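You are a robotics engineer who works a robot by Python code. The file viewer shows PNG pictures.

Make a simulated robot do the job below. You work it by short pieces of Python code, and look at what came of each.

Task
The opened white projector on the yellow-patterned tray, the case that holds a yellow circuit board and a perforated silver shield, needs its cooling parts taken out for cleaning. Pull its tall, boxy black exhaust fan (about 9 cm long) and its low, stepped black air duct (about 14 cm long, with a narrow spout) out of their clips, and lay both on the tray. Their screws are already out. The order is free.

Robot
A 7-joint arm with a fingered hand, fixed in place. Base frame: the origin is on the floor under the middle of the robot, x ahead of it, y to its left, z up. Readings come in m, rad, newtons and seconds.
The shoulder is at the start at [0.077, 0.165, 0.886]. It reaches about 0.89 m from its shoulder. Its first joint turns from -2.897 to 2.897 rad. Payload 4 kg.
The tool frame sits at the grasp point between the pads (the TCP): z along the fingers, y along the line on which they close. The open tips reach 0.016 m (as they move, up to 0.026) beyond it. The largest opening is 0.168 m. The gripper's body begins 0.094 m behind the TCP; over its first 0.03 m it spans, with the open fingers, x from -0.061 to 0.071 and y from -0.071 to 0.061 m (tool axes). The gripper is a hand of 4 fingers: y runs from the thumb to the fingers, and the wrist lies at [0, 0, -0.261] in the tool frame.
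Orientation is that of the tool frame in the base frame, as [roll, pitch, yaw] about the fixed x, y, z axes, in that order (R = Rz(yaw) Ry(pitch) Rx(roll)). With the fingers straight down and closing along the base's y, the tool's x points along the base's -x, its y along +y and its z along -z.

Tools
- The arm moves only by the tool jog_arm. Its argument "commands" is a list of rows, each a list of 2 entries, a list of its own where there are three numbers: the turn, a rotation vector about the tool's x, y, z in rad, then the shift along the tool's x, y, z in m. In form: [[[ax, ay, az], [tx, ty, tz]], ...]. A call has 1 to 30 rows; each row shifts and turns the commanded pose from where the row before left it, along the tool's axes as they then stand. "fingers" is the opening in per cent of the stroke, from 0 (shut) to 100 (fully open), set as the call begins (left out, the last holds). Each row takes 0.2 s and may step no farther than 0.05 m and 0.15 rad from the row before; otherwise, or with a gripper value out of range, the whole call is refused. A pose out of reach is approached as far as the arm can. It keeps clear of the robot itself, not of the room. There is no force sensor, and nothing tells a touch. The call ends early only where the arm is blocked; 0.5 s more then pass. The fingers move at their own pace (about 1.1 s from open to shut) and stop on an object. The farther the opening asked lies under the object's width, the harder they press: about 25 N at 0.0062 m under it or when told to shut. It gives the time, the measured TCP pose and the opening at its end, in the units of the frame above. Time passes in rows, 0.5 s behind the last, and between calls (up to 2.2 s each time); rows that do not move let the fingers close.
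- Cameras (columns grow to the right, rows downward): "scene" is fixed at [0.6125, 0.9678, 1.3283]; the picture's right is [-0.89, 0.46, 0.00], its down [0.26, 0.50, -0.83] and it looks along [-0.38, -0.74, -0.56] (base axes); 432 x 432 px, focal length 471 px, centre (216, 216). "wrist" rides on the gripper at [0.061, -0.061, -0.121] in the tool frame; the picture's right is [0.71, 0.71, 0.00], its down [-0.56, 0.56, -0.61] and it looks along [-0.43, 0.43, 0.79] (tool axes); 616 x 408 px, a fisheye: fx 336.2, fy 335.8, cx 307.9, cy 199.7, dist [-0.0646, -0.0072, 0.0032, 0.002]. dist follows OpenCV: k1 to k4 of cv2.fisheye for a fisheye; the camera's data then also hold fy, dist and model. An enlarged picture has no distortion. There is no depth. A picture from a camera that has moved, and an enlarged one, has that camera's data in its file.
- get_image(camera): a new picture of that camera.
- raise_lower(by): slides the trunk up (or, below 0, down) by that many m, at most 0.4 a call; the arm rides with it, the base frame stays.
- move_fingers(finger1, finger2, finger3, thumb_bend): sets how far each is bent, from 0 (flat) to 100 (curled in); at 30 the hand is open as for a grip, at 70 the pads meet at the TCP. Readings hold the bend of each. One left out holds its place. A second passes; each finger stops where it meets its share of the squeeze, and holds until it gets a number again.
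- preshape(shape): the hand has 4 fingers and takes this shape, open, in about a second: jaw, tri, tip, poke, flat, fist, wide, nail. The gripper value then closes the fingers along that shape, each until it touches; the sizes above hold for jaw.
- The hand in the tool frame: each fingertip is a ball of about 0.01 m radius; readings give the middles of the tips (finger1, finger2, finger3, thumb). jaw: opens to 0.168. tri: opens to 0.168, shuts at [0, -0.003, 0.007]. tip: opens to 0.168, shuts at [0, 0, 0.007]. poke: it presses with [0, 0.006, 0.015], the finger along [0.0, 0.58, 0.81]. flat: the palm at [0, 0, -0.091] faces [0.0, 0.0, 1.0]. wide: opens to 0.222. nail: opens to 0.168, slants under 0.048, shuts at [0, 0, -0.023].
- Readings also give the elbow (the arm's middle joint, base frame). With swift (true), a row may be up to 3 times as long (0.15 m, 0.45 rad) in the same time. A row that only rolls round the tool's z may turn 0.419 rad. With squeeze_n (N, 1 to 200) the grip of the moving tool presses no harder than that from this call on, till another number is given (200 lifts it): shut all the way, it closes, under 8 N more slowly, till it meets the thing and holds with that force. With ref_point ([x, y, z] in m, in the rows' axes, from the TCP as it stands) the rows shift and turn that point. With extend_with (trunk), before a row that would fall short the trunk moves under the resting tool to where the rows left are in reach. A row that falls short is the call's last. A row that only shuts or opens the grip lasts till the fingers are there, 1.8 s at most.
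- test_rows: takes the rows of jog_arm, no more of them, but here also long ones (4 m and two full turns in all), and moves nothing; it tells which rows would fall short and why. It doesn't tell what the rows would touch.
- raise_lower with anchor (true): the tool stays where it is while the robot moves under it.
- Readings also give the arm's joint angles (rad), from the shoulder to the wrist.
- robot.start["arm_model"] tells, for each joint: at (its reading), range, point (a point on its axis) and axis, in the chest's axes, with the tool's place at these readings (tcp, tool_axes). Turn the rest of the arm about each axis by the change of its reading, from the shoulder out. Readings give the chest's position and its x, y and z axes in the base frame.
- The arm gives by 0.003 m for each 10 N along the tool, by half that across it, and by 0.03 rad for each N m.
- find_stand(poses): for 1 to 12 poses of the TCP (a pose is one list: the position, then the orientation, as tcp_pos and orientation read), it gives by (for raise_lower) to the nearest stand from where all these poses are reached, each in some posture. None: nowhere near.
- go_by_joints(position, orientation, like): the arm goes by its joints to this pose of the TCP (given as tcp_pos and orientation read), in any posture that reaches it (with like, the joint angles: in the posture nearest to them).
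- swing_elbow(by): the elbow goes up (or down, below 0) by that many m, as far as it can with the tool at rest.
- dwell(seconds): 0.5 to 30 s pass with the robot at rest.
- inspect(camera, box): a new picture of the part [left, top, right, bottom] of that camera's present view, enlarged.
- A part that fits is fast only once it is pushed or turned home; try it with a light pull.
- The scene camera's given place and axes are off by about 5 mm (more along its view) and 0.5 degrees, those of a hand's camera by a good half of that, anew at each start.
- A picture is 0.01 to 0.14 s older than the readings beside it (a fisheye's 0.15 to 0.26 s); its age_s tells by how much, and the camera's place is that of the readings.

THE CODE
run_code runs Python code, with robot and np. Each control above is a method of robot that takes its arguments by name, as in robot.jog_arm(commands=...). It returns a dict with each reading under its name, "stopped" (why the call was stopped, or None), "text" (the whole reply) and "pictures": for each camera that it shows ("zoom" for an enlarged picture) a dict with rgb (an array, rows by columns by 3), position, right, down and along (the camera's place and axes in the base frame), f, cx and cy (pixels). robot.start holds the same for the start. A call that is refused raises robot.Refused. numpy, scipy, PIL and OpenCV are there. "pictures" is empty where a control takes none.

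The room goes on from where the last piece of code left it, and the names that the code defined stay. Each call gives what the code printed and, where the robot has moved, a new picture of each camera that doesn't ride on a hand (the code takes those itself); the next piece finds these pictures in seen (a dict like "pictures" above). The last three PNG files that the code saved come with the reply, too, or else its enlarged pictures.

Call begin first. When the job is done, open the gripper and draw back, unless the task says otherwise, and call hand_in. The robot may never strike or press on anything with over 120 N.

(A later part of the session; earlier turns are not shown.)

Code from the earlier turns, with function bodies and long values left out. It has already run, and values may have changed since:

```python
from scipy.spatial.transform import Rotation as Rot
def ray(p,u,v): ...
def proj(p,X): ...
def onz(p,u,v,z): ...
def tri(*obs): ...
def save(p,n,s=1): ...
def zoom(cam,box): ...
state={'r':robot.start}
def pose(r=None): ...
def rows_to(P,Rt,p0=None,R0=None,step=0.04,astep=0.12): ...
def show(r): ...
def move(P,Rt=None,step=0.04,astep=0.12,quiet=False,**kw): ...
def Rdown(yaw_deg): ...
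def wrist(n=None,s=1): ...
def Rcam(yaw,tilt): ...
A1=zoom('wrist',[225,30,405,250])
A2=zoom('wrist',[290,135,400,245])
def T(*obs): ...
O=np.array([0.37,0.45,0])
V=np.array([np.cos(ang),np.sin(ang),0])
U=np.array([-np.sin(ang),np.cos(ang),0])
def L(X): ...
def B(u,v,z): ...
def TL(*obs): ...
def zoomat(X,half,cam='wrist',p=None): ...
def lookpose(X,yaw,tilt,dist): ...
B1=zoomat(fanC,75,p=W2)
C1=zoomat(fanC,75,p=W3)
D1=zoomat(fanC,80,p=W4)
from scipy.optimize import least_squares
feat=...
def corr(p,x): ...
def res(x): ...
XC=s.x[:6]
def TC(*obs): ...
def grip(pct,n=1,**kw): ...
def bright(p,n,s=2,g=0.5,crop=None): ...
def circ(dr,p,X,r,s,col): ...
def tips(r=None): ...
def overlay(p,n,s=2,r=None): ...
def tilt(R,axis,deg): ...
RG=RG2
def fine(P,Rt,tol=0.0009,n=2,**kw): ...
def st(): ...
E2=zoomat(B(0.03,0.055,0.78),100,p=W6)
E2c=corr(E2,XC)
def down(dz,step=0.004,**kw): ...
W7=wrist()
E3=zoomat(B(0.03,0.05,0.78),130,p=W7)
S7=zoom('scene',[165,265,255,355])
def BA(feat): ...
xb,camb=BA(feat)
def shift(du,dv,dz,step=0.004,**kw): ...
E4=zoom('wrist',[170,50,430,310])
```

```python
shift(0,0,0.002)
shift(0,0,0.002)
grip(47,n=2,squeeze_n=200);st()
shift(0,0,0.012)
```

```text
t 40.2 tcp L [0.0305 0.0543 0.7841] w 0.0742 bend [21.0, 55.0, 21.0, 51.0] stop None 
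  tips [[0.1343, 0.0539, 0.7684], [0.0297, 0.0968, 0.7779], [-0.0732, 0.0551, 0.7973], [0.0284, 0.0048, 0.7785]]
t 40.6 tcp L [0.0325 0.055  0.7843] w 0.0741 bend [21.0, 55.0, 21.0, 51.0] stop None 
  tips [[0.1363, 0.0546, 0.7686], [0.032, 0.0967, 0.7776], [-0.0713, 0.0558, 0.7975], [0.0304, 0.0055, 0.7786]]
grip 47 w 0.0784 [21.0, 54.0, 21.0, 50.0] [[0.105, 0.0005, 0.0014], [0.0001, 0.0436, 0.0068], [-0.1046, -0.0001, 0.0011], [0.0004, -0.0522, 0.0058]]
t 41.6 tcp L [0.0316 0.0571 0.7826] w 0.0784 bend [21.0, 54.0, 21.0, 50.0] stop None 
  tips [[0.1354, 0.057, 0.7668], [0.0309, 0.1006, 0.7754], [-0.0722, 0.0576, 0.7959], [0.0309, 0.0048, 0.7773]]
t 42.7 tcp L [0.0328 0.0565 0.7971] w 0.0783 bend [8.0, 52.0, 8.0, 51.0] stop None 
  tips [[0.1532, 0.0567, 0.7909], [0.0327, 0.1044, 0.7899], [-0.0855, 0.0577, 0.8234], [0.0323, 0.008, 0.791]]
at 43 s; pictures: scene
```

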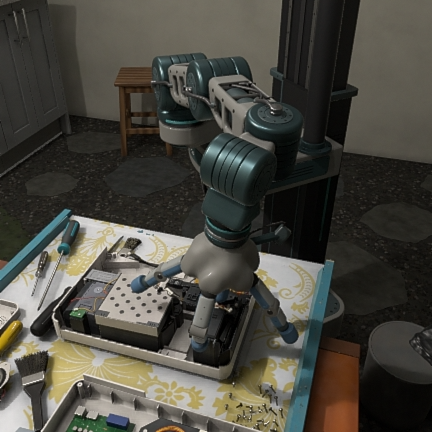

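```python
def TB(*obs):
    X,e=T(*[(camb(p,xb),a,b) for p,a,b in obs]);return L(X),e
def plane(p,a,b):
    q=camb(p,xb);o,d1=ray(q,a[0]/2,a[1]/2);_,d2=ray(q,b[0]/2,b[1]/2);n=np.cross(d1,d2);n/=np.linalg.norm(n);return n,n@o
def line_at(planes,v):
    A=np.array([n for n,c in planes]+[V*10]);b=np.array([c for n,c in planes]+[10*(v+O@V)])
    X=np.linalg.lstsq(A,b,rcond=None)[0];return L(X),(A@X-b).round(4)[:-1]
pl=[plane(A2,(882,985),(912,445)),plane(D1,(877,430),(553,402)),plane(E2,(935,632),(605,215)),plane(C1,(757,712),(800,445))]
for v in (0.03,0.04,0.05,0.06,0.075): print('slat in',line_at(pl,v))
pl=[plane(A2,(958,987),(990,100)),plane(D1,(893,330),(100,343)),plane(C1,(812,690),(903,100))]
for v in (0.03,0.05): print('louvre in',line_at(pl,v))
print('rim F',TB((A2,838,1140),(C1,713,828),(D1,997,516),(E2,965,788)))
print('rim B',TB((A2,855,445),(C1,757,490),(D1,400,520)))
print('step BL',TB((A2,452,435),(B1,815,500),(C1,455,472),(D1,388,750)))
print('block FL',TB((A2,300,697),(B1,575,318),(C1,345,528)))
print('block2',TB((A2,340,963),(B1,347,358),(C1,375,667)))
print('plate',TB((A2,432,998),(B1,338,468),(C1,437,724)))
print('wire end',TB((A2,302,595),(B1,665,333),(C1,348,487)))
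print('conn3',TB((A2,900,358),(B1,890,730),(C1,800,410),(D1,335,455),(E2,490,190),(E3,537,282)))
print('cube',TB((A2,570,305),(C1,560,338)),TB((A2,648,270),(C1,613,317)))
bright(E2,'a.png',g=0.45);bright(B1,'b.png',g=0.5)
```

```text
slat in (array([0.0554, 0.03  , 0.7669]), array([ 0.0001,  0.0002, -0.0003,  0.    ]))
slat in (array([0.055 , 0.04  , 0.7682]), array([ 0.0001,  0.0001, -0.0002, -0.    ]))
slat in (array([0.0546, 0.05  , 0.7694]), array([ 0.0001,  0.0001, -0.0001, -0.0001]))
slat in (array([0.0542, 0.06  , 0.7707]), array([ 0.0002,  0.    , -0.0001, -0.0001]))
slat in (array([0.0536, 0.075 , 0.7725]), array([ 0.0002, -0.0001,  0.    , -0.0002]))
louvre in (array([0.0617, 0.03  , 0.766 ]), array([ 0.0001, -0.    , -0.0001]))
louvre in (array([0.0619, 0.05  , 0.766 ]), array([ 0.0002, -0.    , -0.0002]))
rim F (array([0.048 , 0.0883, 0.7813]), [0.0001, 0.0001, 0.0002, 0.0003])
rim B (array([0.0476, 0.0244, 0.7805]), [0.0001, 0.0002, 0.0002])
step BL (array([0.0125, 0.0236, 0.778 ]), [0.0003, 0.0001, 0.0003, 0.0002])
block FL (array([-6.000e-04,  5.080e-02,  7.619e-01]), [0.0002, 0.0002, 0.0002])
block2 (array([0.0034, 0.0766, 0.7636]), [0.0, 0.0001, 0.0001])
plate (array([0.0114, 0.0771, 0.7729]), [0.0, 0.0, 0.0])
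wire end (array([-3.000e-04,  4.040e-02,  7.645e-01]), [0.0001, 0.0001, 0.0001])
conn3 (array([0.0526, 0.0176, 0.7746]), [0.0002, 0.0001, 0.0002, 0.0003, 0.0002, 0.0002])
cube (array([0.0246, 0.0135, 0.7661]), [0.0005, 0.0005]) (array([0.0311, 0.0105, 0.7658]), [0.0, 0.0])
at 43 s; pictures: a.png, b.png
```

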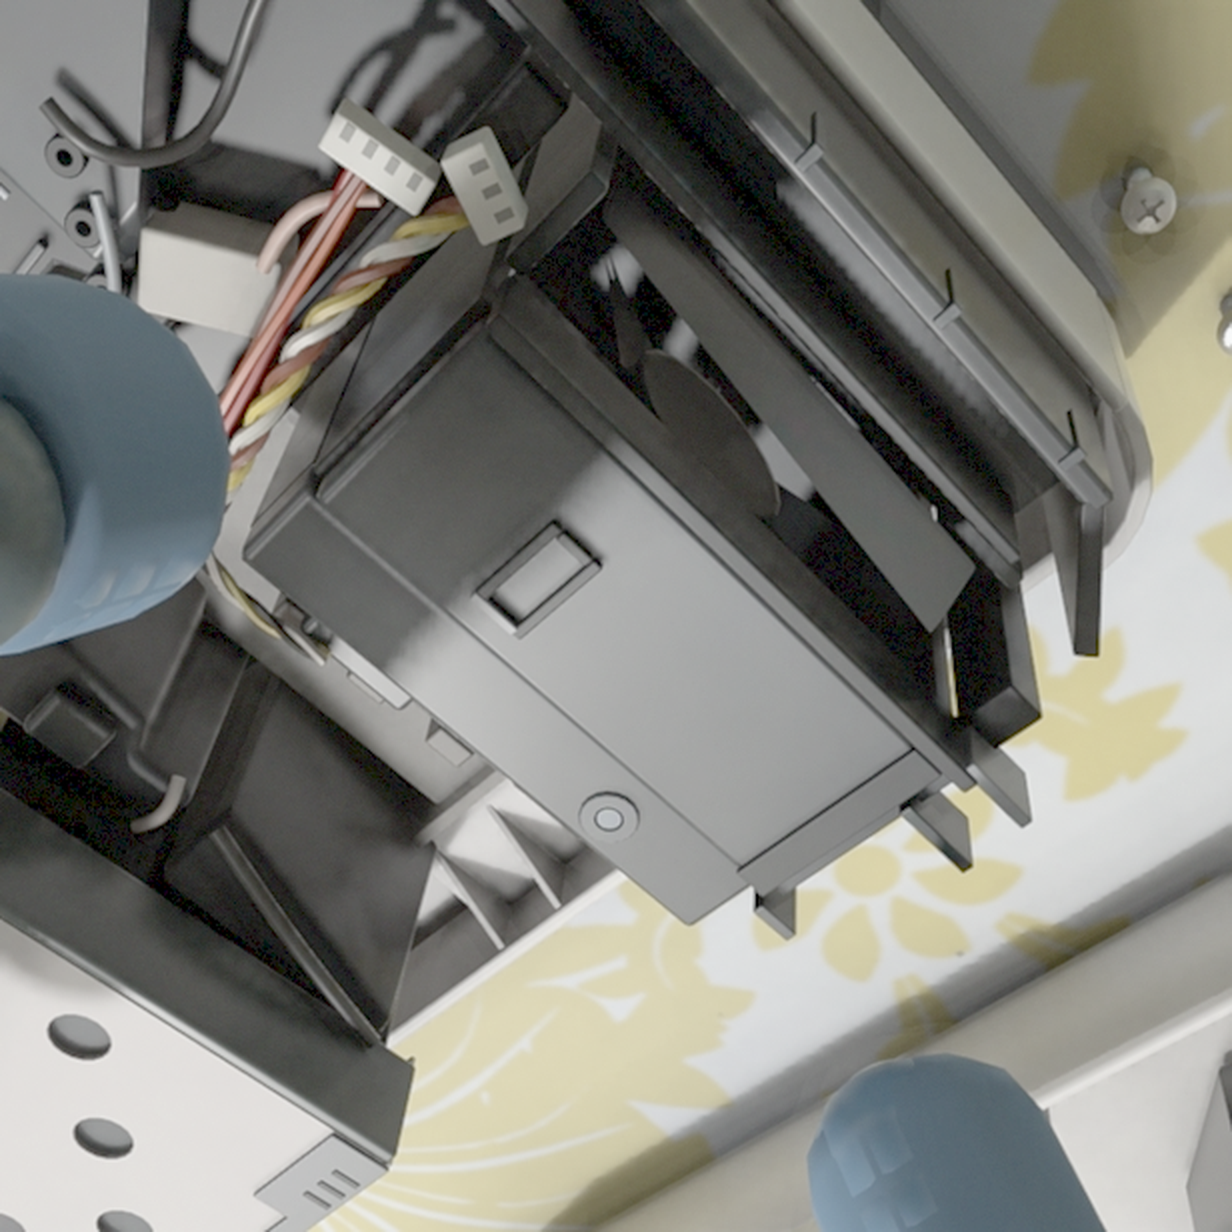

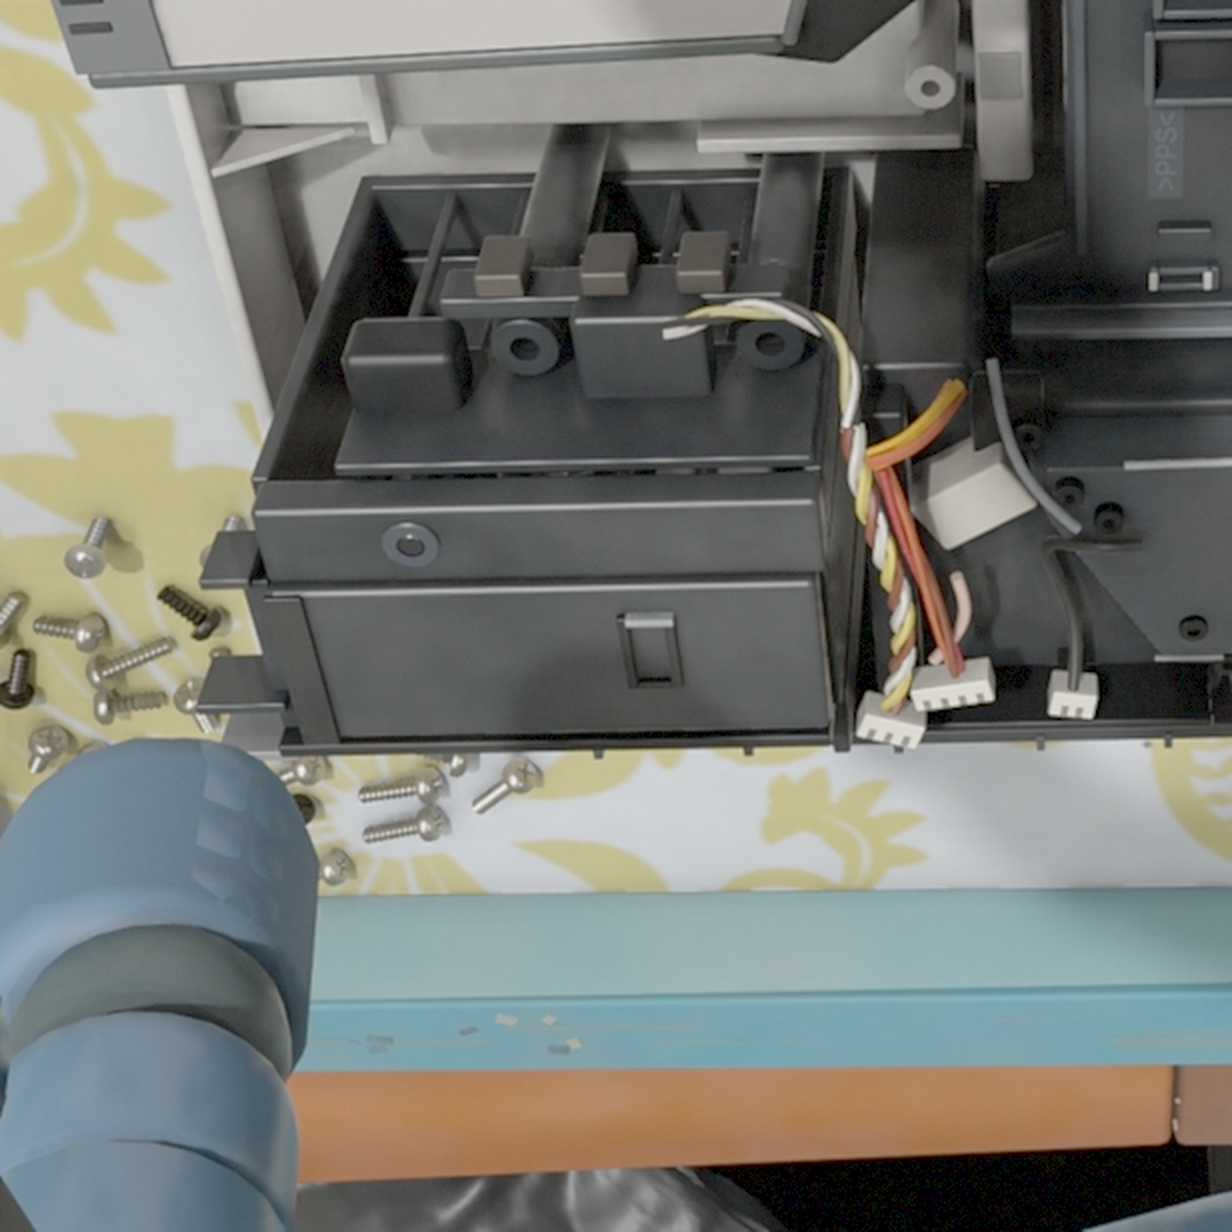

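```python
shift(0,0,0.05,step=0.025)
RG=tilt(Rdown(45.4),V,5)
move(B(0.0295,0.047,0.85),RG,quiet=True,fingers=26)
r=fine(B(0.0295,0.047,0.805),RG,step=0.02);print(r['joint angles'])
W8=wrist('a.png',2)
E5=zoom('wrist',[190,50,410,270]);overlay(E5,'b.png')
S8=zoom('scene',[165,255,265,355]);save(S8,'c.png',2)
```

```text
t 43.6 tcp L [0.0333 0.0587 0.8439] w 0.0793 bend [4.0, 51.0, 4.0, 51.0] stop None 
  tips [[0.1584, 0.0583, 0.8402], [0.0329, 0.1074, 0.8369], [-0.0875, 0.0589, 0.8735], [0.0328, 0.0102, 0.8378]]
t 49.2 tcp L [0.0293 0.0491 0.8053] w 0.0424 bend [4.0, 60.0, 4.0, 60.0] stop None 
  tips [[0.0295, -0.0753, 0.8186], [0.0611, 0.05, 0.8003], [0.0265, 0.1728, 0.8182], [-0.0009, 0.0495, 0.7954]]
[0.066, -1.393, 1.41, 0.03, 0.686, 1.684, -1.709]
at 49 s; pictures: scene, a.png, b.png, c.png
```

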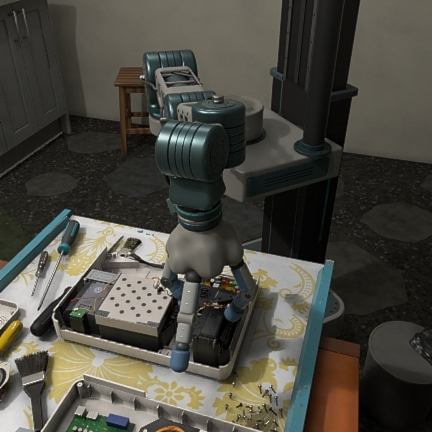

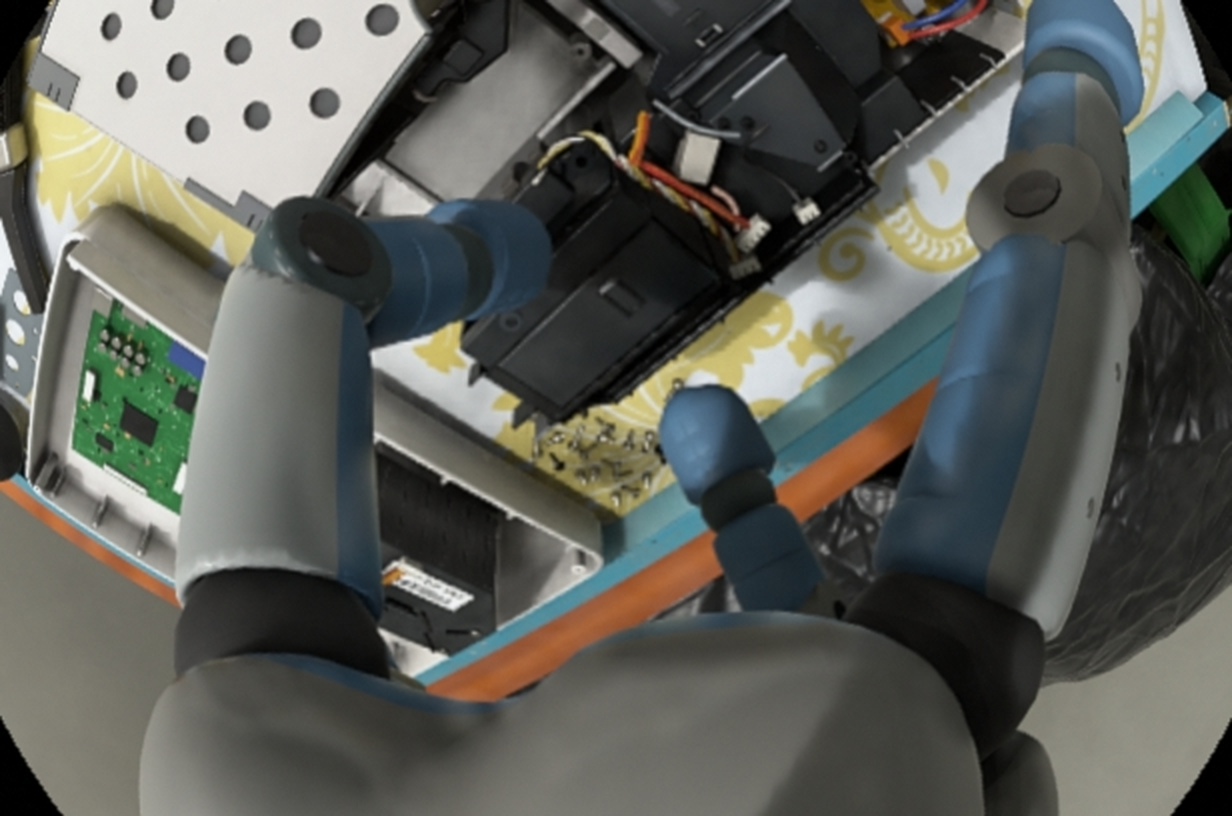

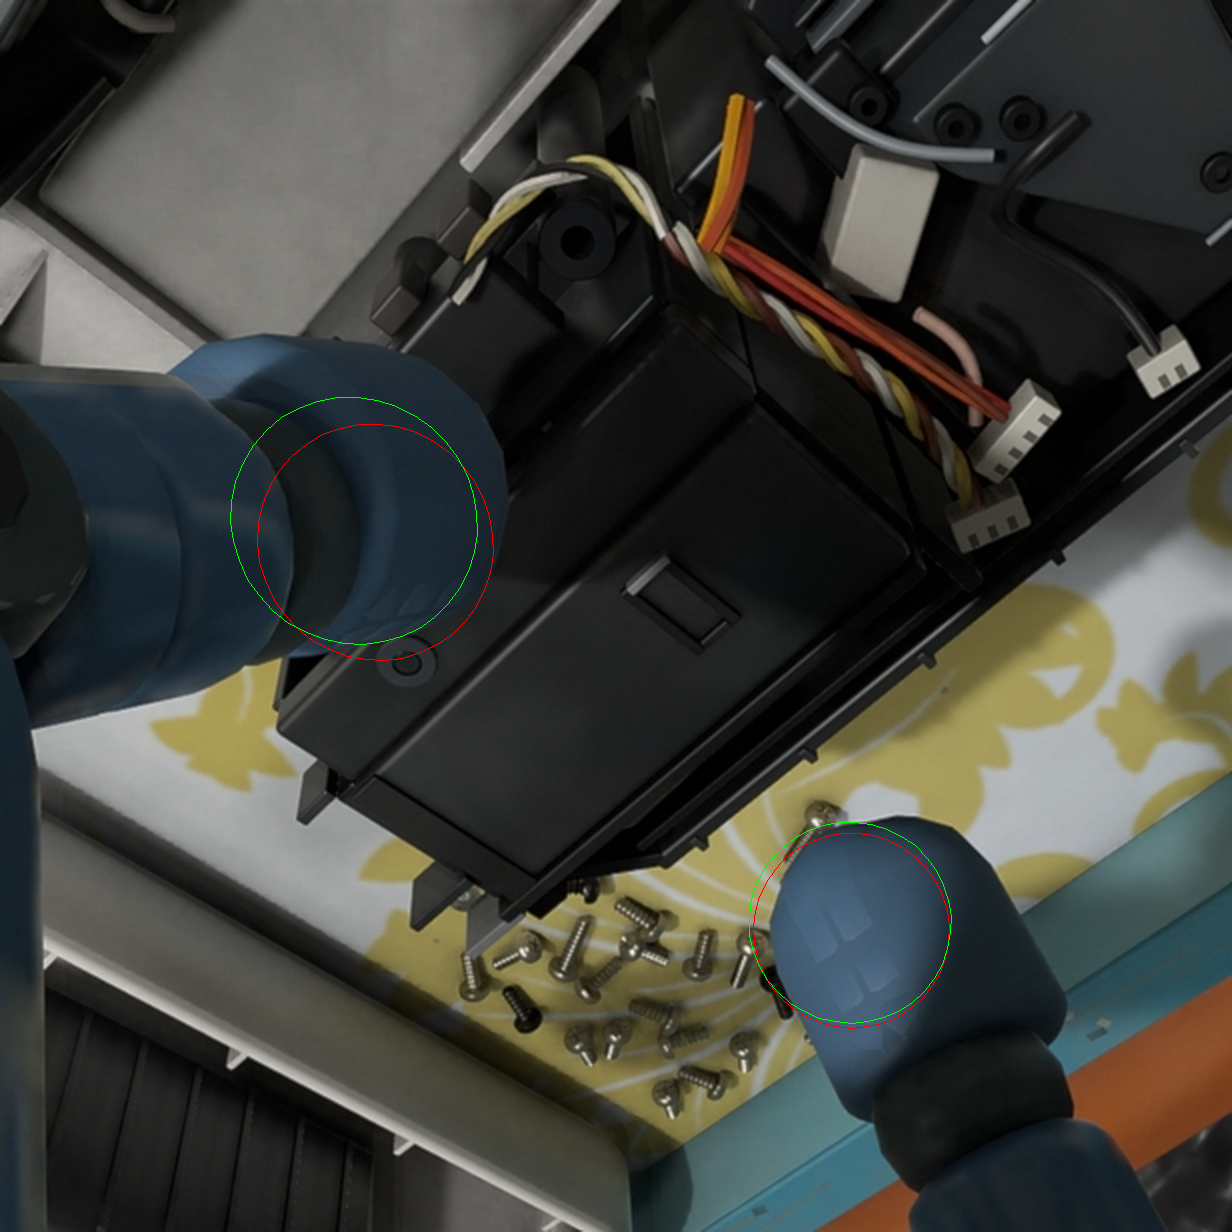

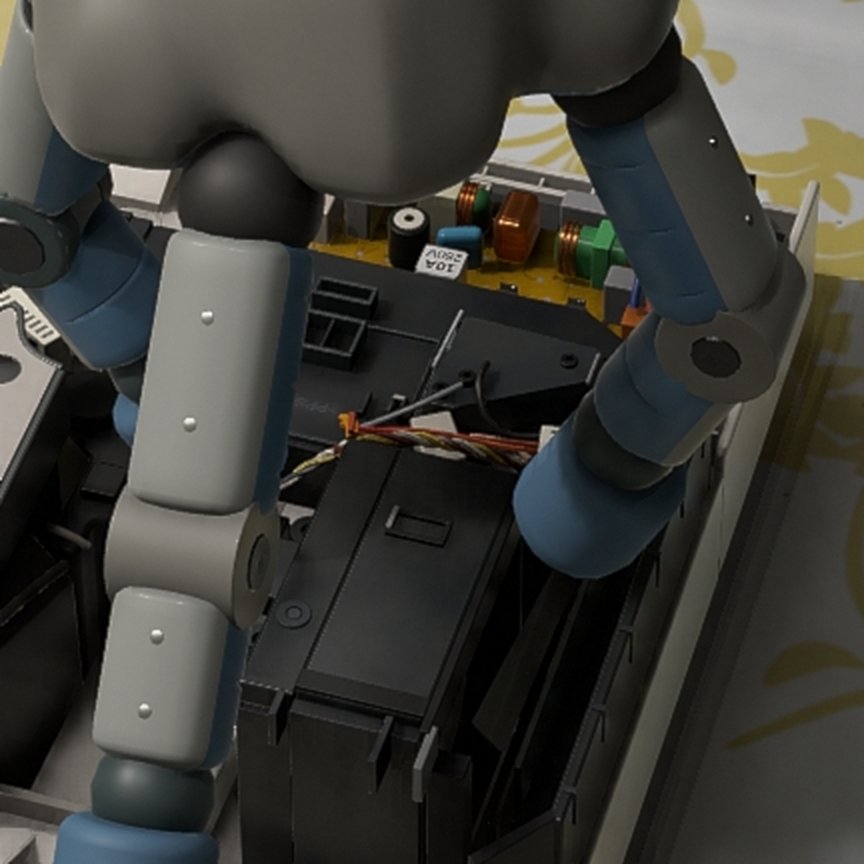

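```python
shift(0,0,0.03,step=0.02)
print(state['r']['chest position'],state['r']['elbow'],state['r']['joint angles'])
r=robot.raise_lower(by=-0.07,anchor=True);state['r']=r;st();print(r['chest position'],r['elbow'],r['joint angles'])
```

```text
t 50.1 tcp L [0.0303 0.0497 0.8353] w 0.0424 bend [4.0, 60.0, 4.0, 60.0] stop None 
  tips [[0.0306, -0.0747, 0.8486], [0.0622, 0.0507, 0.8303], [0.0276, 0.1734, 0.8482], [0.0002, 0.0502, 0.8254]]
[-0.0009, -0.0002, 0.9884] [0.291, 0.2455, 1.0221] [0.056, -1.381, 1.3, 0.129, 0.644, 1.691, -1.67]
t 51.8 tcp L [0.0304 0.0499 0.8356] w 0.0424 bend [4.0, 60.0, 4.0, 60.0] stop None 
  tips [[0.0307, -0.0745, 0.8488], [0.0622, 0.0509, 0.8305], [0.0277, 0.1736, 0.8486], [0.0002, 0.0504, 0.8257]]
[-0.0005, 0.0, 0.9163] [0.2929, 0.2436, 1.0137] [-0.03, -1.271, 1.068, 0.326, 0.503, 1.724, -1.552]
at 52 s; pictures: scene
```

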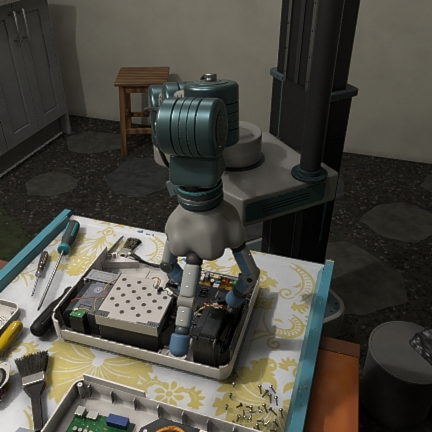

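```python
XC=xb[:6]
E5c=corr(E5,XC)
print(L(onz(E5c,682/2,605/2,0.7806)),L(onz(E5c,408/2,662/2,0.7791)),'ref [0.0327 0.0437] [0.0173 0.0686]')
fine(B(0.0295,0.046,0.795),RG,step=0.015)
for i in range(3): shift(0,0,-0.004)
E6=zoom('wrist',[190,50,410,270]);overlay(E6,'a.png')
S9=zoom('scene',[175,275,255,355]);save(S9,'b.png',2)
```

```text
[0.0326 0.042  0.7806] [0.0171 0.067  0.7791] ref [0.0327 0.0437] [0.0173 0.0686]
t 54.0 tcp L [0.0289 0.0451 0.7958] w 0.0424 bend [4.0, 60.0, 4.0, 60.0] stop None 
  tips [[0.028, -0.0793, 0.8089], [0.0607, 0.0458, 0.7908], [0.0272, 0.1688, 0.8089], [-0.0013, 0.0459, 0.7859]]
t 54.5 tcp L [0.0291 0.0457 0.7908] w 0.0424 bend [4.0, 60.0, 4.0, 60.0] stop None 
  tips [[0.0285, -0.0787, 0.804], [0.0609, 0.0465, 0.7857], [0.0272, 0.1694, 0.8038], [-0.0011, 0.0464, 0.7809]]
t 55.2 tcp L [0.0293 0.045  0.7861] w 0.0424 bend [4.0, 60.0, 4.0, 60.0] stop None 
  tips [[0.0287, -0.0795, 0.799], [0.0611, 0.0457, 0.781], [0.0274, 0.1686, 0.7993], [-0.0009, 0.0457, 0.7762]]
t 55.7 tcp L [0.0292 0.0463 0.7825] w 0.0424 bend [4.0, 60.0, 4.0, 60.0] stop None 
  tips [[0.0286, -0.0781, 0.7957], [0.0611, 0.047, 0.7774], [0.0273, 0.17, 0.7955], [-0.0009, 0.047, 0.7726]]
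at 56 s; pictures: scene, a.png, b.png
```

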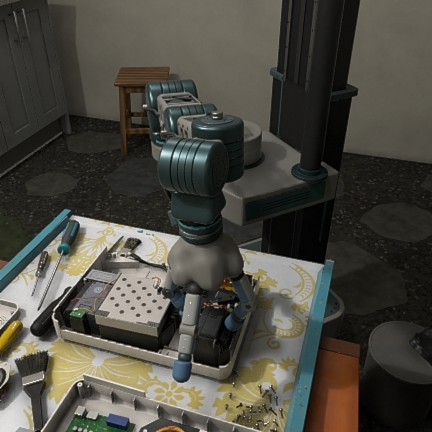

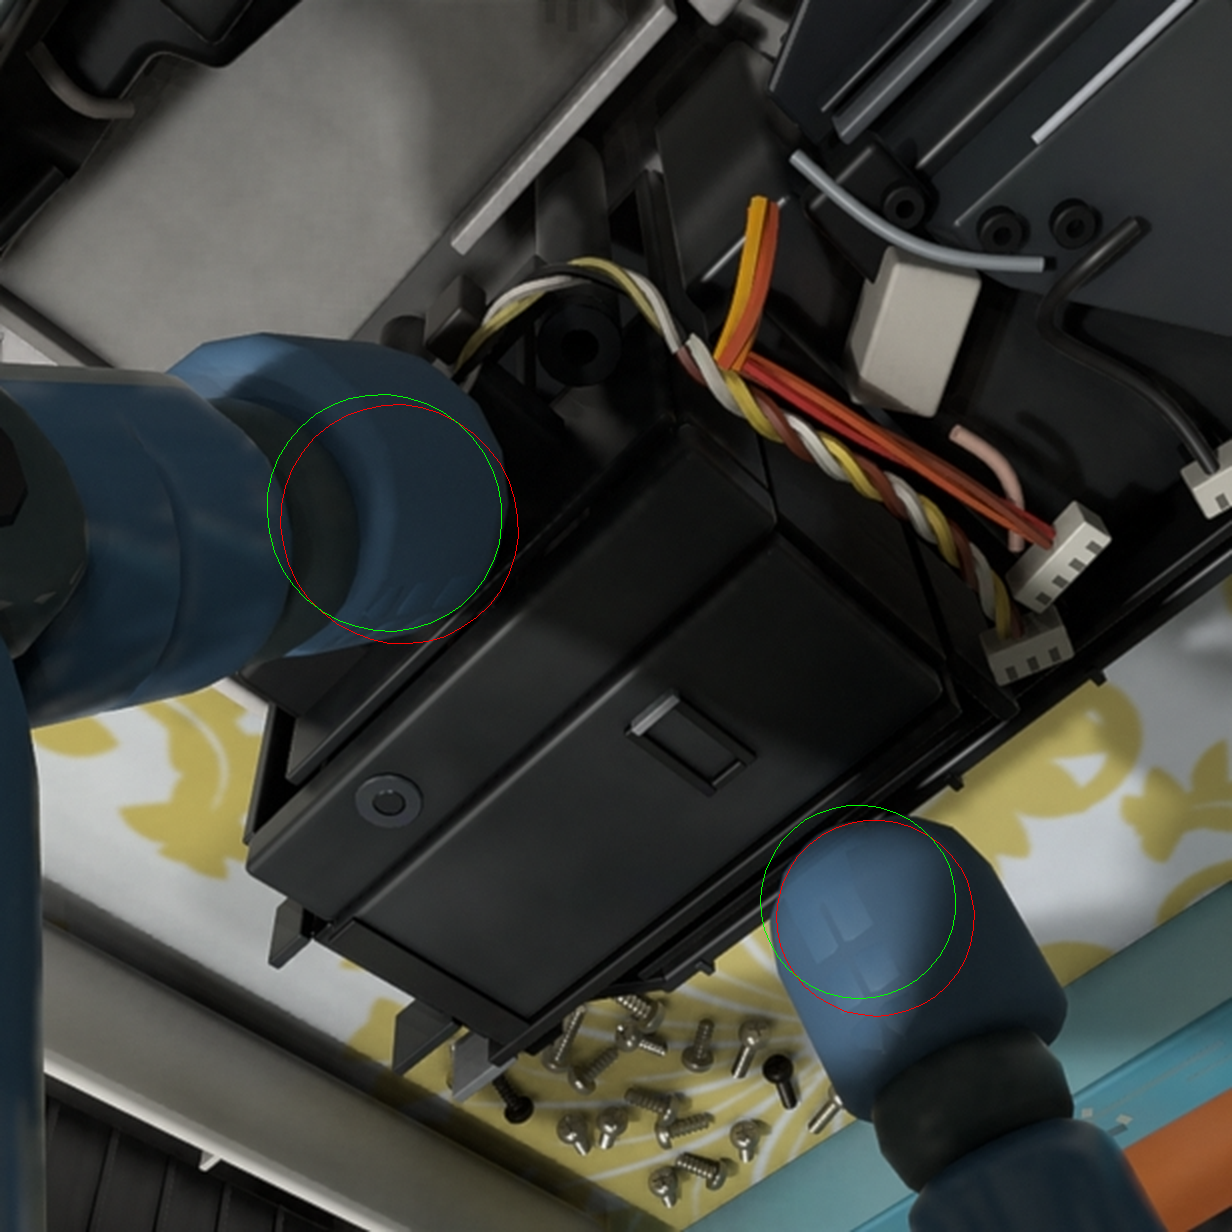

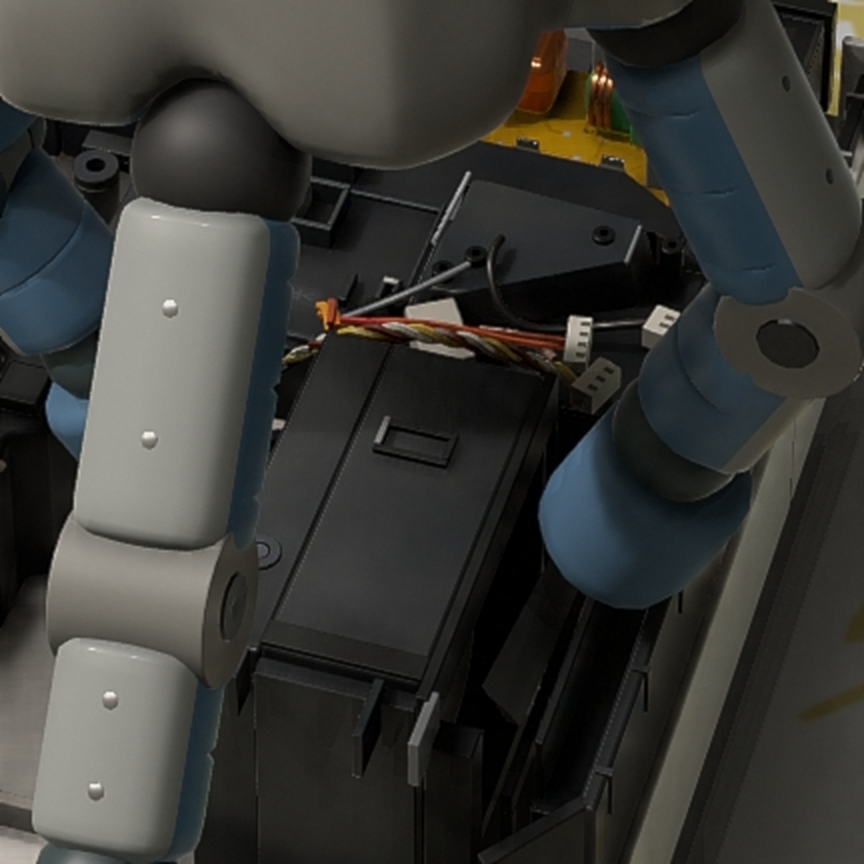

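```python
shift(0,0,-0.001)
grip(0,n=3);st()
E7=zoom('wrist',[190,50,410,270]);overlay(E7,'a.png')
S10=zoom('scene',[175,275,255,355]);save(S10,'b.png',2)
```

```text
t 56.2 tcp L [0.0292 0.0455 0.7805] w 0.0424 bend [4.0, 60.0, 4.0, 60.0] stop None 
  tips [[0.0286, -0.0789, 0.7937], [0.0611, 0.0462, 0.7754], [0.0274, 0.1692, 0.7935], [-0.0018, 0.0454, 0.77]]
grip 0 w 0.0367 [19.0, 63.0, 19.0, 60.0] [[0.1067, -0.0003, 0.001], [0.0004, 0.0244, 0.0058], [-0.1065, -0.0005, 0.0007], [-0.0002, -0.0314, 0.0067]]
t 57.9 tcp L [0.029  0.0454 0.7804] w 0.0367 bend [19.0, 63.0, 19.0, 60.0] stop None 
  tips [[0.0287, -0.0613, 0.7795], [0.0538, 0.045, 0.7766], [0.0287, 0.1519, 0.7796], [-0.0017, 0.0456, 0.7711]]
at 58 s; pictures: scene, a.png, b.png
```

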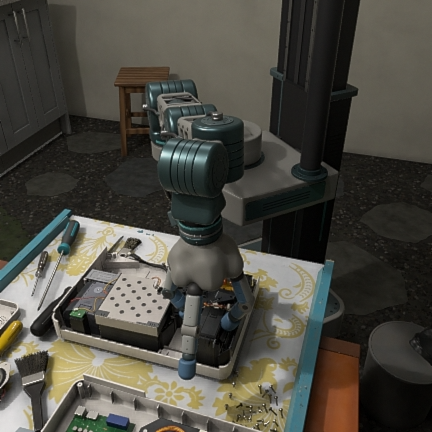

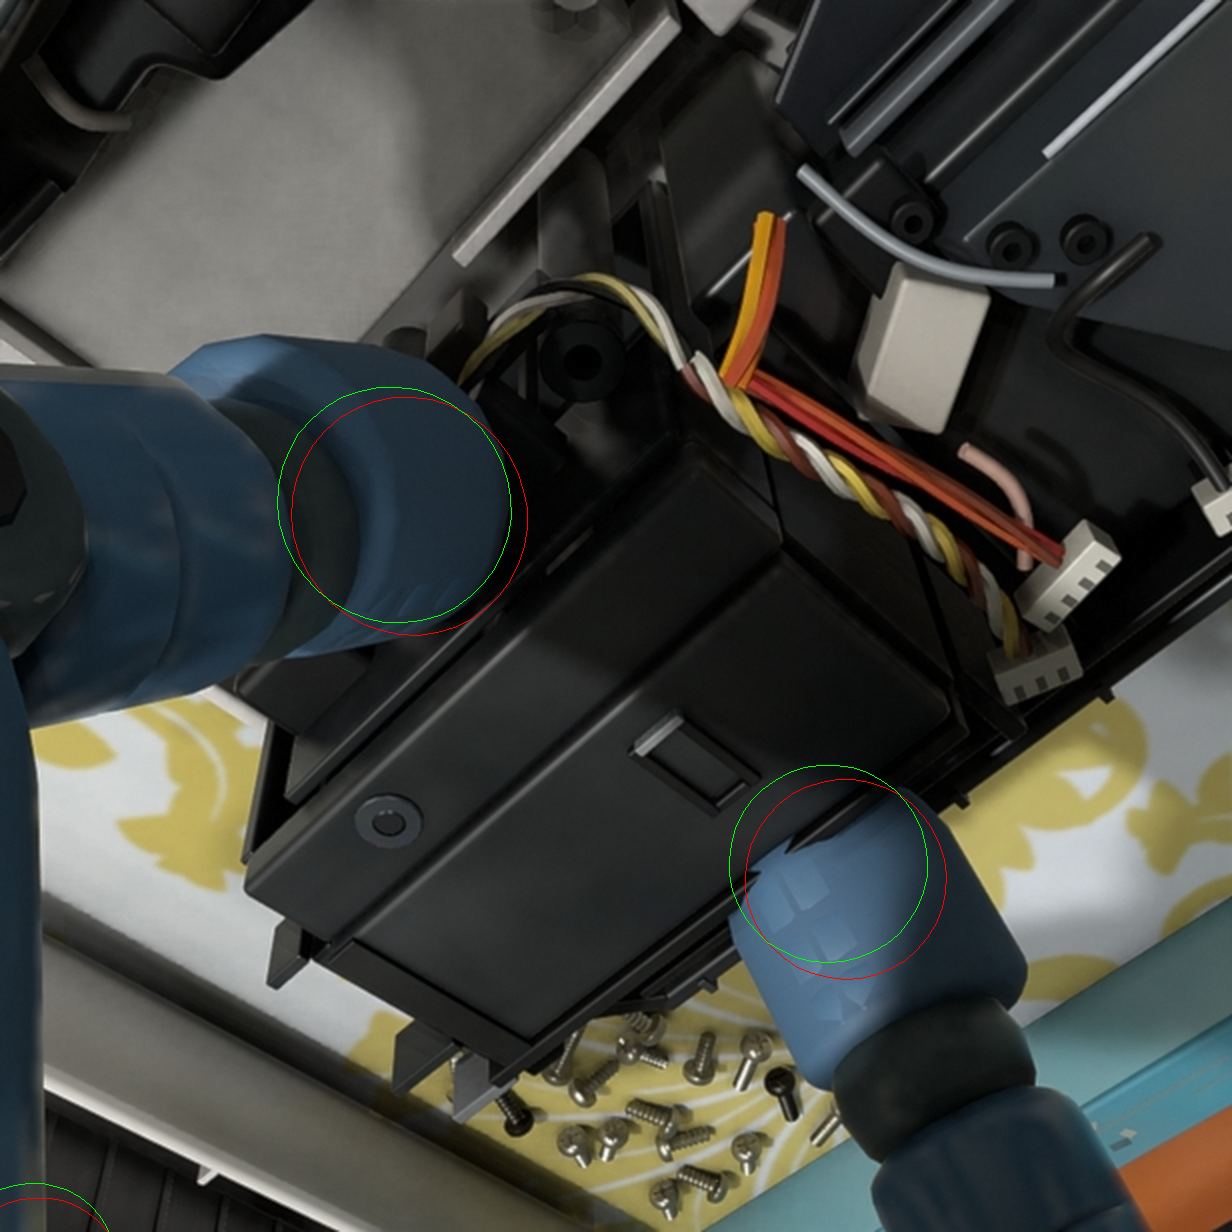

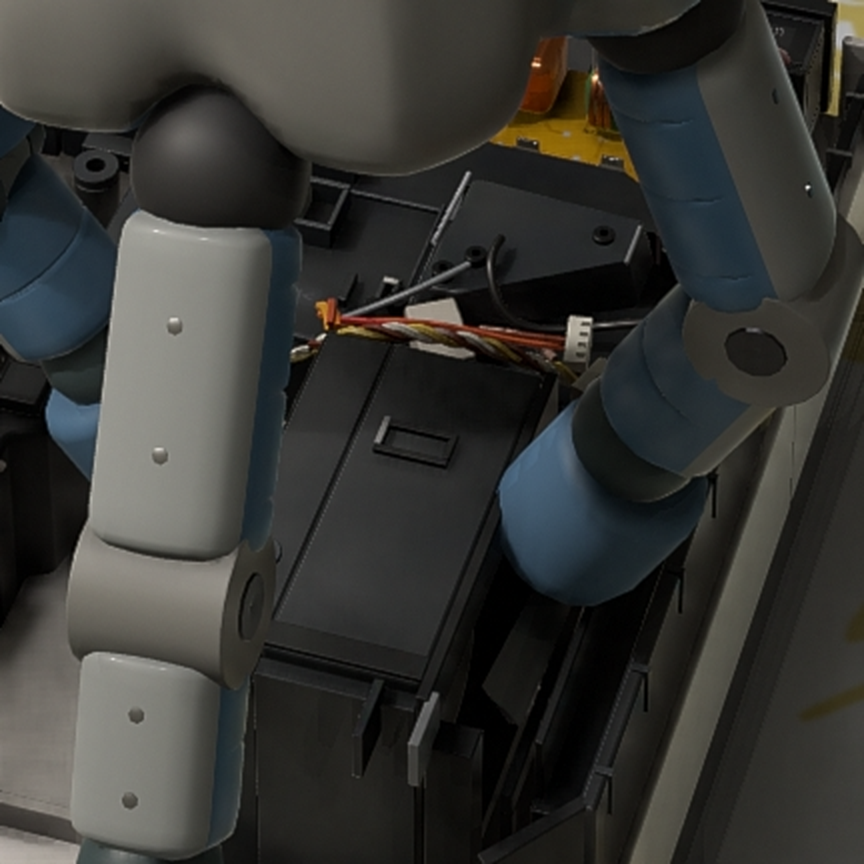

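```python
r=robot.dwell(seconds=1.0);state['r']=r;st()
for i in range(3): shift(0,0,0.002)
E8=zoom('wrist',[190,50,410,270]);overlay(E8,'a.png')
S11=zoom('scene',[175,275,255,355]);save(S11,'b.png',2)
```

```text
t 58.9 tcp L [0.0291 0.0455 0.7804] w 0.0368 bend [27.0, 63.0, 27.0, 60.0] stop None 
  tips [[0.03, -0.0527, 0.7753], [0.0539, 0.045, 0.7766], [0.0301, 0.1427, 0.7761], [-0.0016, 0.0457, 0.7711]]
t 59.4 tcp L [0.0292 0.0453 0.7829] w 0.0368 bend [27.0, 63.0, 27.0, 60.0] stop None 
  tips [[0.0302, -0.0529, 0.7778], [0.054, 0.0449, 0.7791], [0.0302, 0.1425, 0.7786], [-0.0015, 0.0455, 0.7736]]
t 60.0 tcp L [0.0304 0.0455 0.7848] w 0.0368 bend [27.0, 63.0, 27.0, 60.0] stop None 
  tips [[0.0316, -0.0527, 0.7798], [0.0552, 0.0452, 0.781], [0.0312, 0.1427, 0.7804], [-0.0003, 0.0457, 0.7755]]
t 60.4 tcp L [0.0294 0.0448 0.787 ] w 0.0368 bend [27.0, 63.0, 27.0, 60.0] stop None 
  tips [[0.0305, -0.0535, 0.782], [0.0542, 0.0444, 0.7832], [0.0302, 0.1419, 0.7826], [-0.0014, 0.0449, 0.7777]]
at 60 s; pictures: scene, a.png, b.png
```

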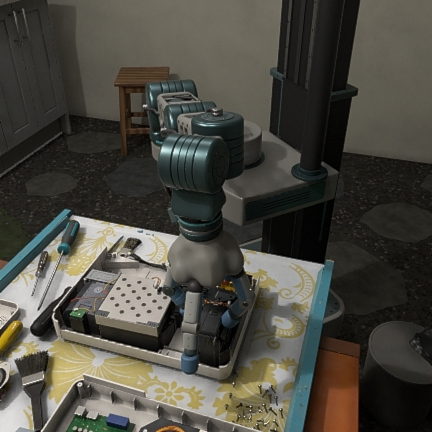

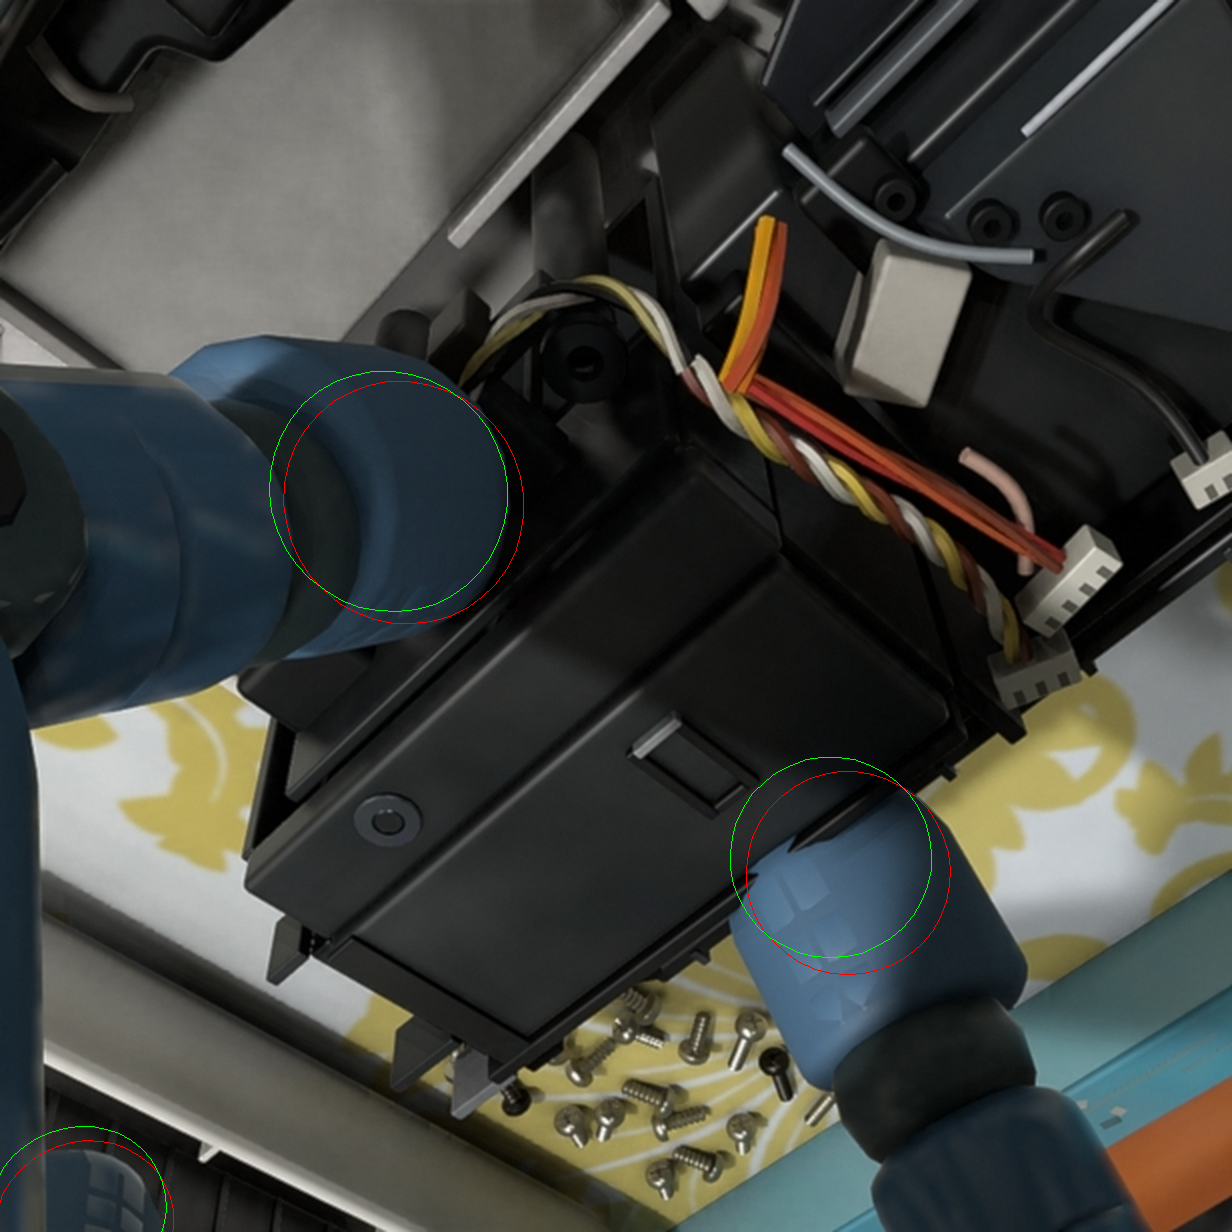

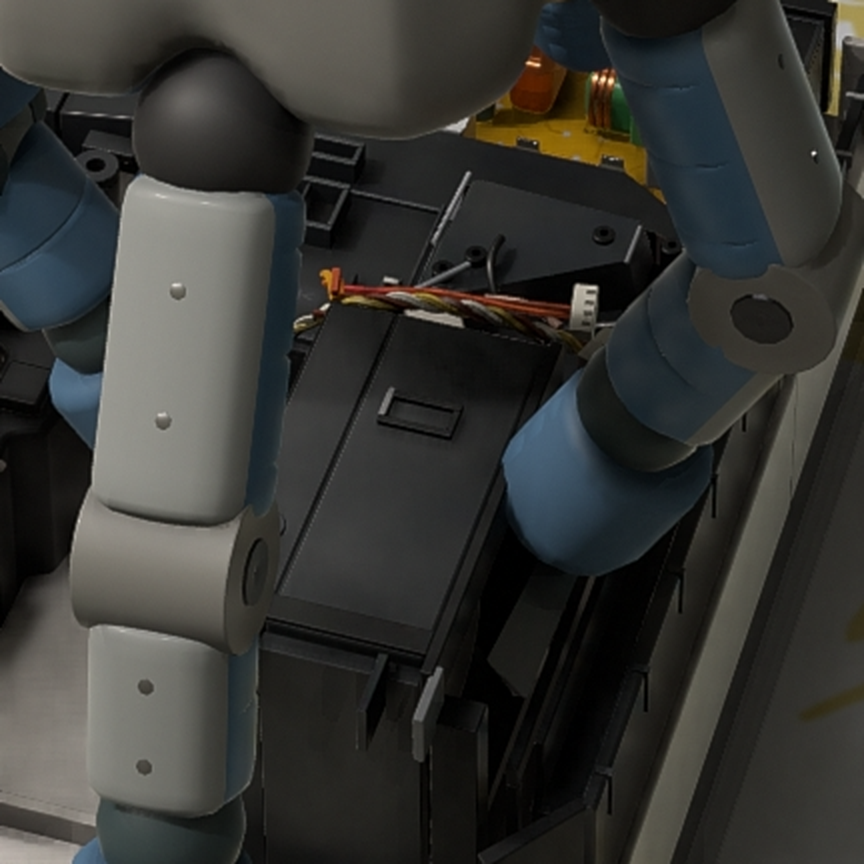

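```python
shift(0,0,0.012,step=0.002)
shift(0,0,0.018,step=0.003)
E9=zoom('wrist',[190,50,410,270]);save(E9,'a.png',1.5)
S12=zoom('scene',[150,250,280,380]);save(S12,'b.png',2)
```

```text
t 62.1 tcp L [0.0302 0.0439 0.7986] w 0.0368 bend [27.0, 63.0, 27.0, 60.0] stop None 
  tips [[0.0311, -0.0543, 0.7936], [0.055, 0.0434, 0.7948], [0.0313, 0.1411, 0.7942], [-0.0005, 0.0442, 0.7893]]
t 63.9 tcp L [0.0286 0.0444 0.8199] w 0.0368 bend [27.0, 63.0, 27.0, 60.0] stop None 
  tips [[0.0295, -0.0538, 0.814], [0.0534, 0.044, 0.8163], [0.0297, 0.1416, 0.8163], [-0.0021, 0.0447, 0.8105]]
at 64 s; pictures: scene, a.png, b.png
```

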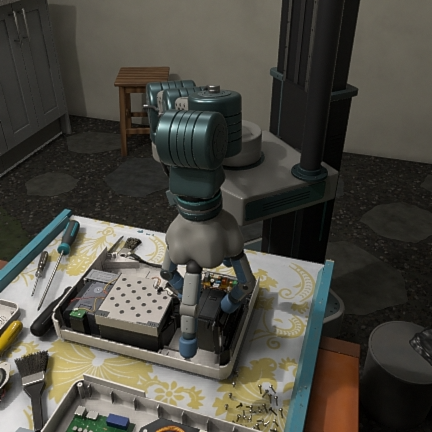

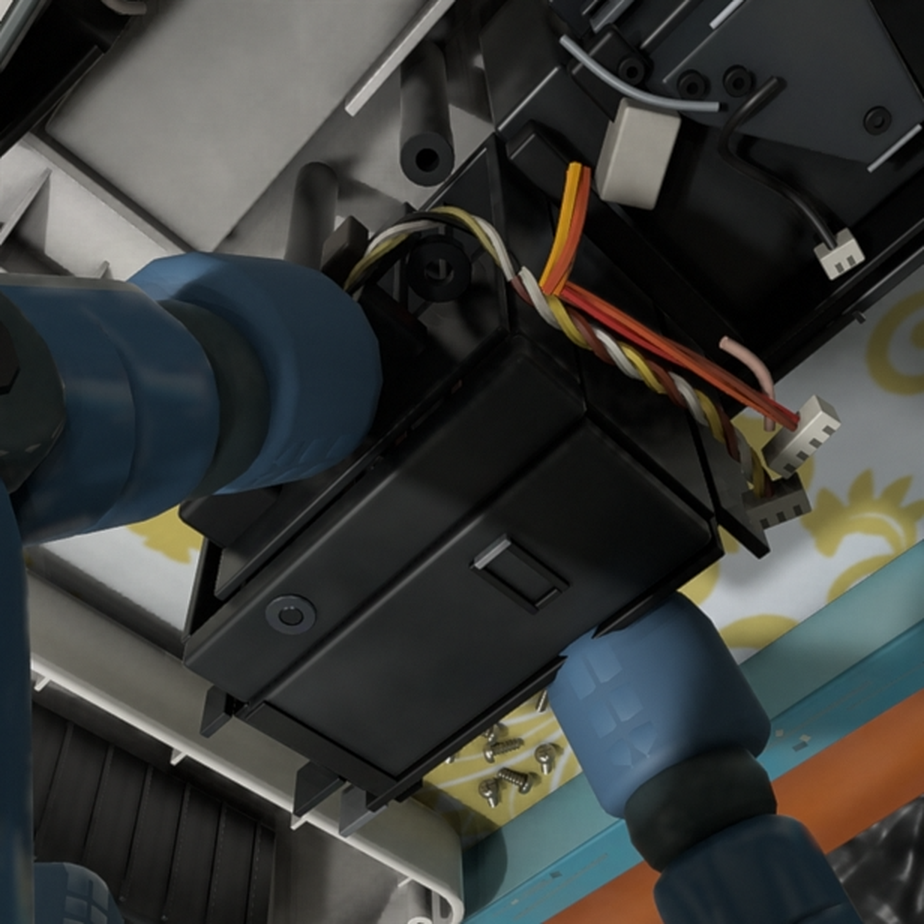

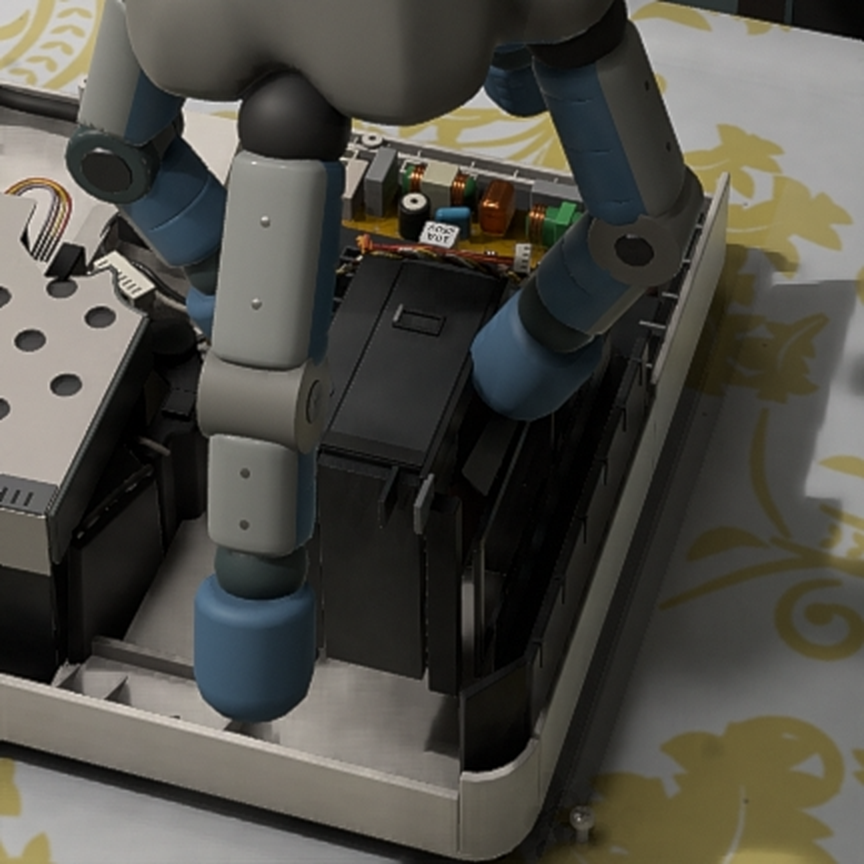

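```python
shift(0,0,0.03,step=0.004)
shift(0,0,0.04,step=0.008)
W9=wrist('a.png',1.5)
S13=zoom('scene',[130,180,340,390]);save(S13,'b.png',2)
print(state['r']['joint angles'])
```

```text
t 65.8 tcp L [0.029  0.0455 0.8471] w 0.0368 bend [27.0, 63.0, 27.0, 60.0] stop None 
  tips [[0.0298, -0.0527, 0.8412], [0.0538, 0.045, 0.8434], [0.03, 0.1427, 0.8435], [-0.0018, 0.0458, 0.8377]]
t 67.2 tcp L [0.0306 0.0469 0.8879] w 0.0368 bend [27.0, 63.0, 27.0, 60.0] stop None 
  tips [[0.0315, -0.0513, 0.882], [0.0555, 0.0465, 0.8842], [0.0317, 0.1441, 0.8843], [-0.0001, 0.0472, 0.8785]]
[-0.164, -1.119, 0.866, 0.515, 0.469, 1.733, -1.545]
at 67 s; pictures: scene, a.png, b.png
```

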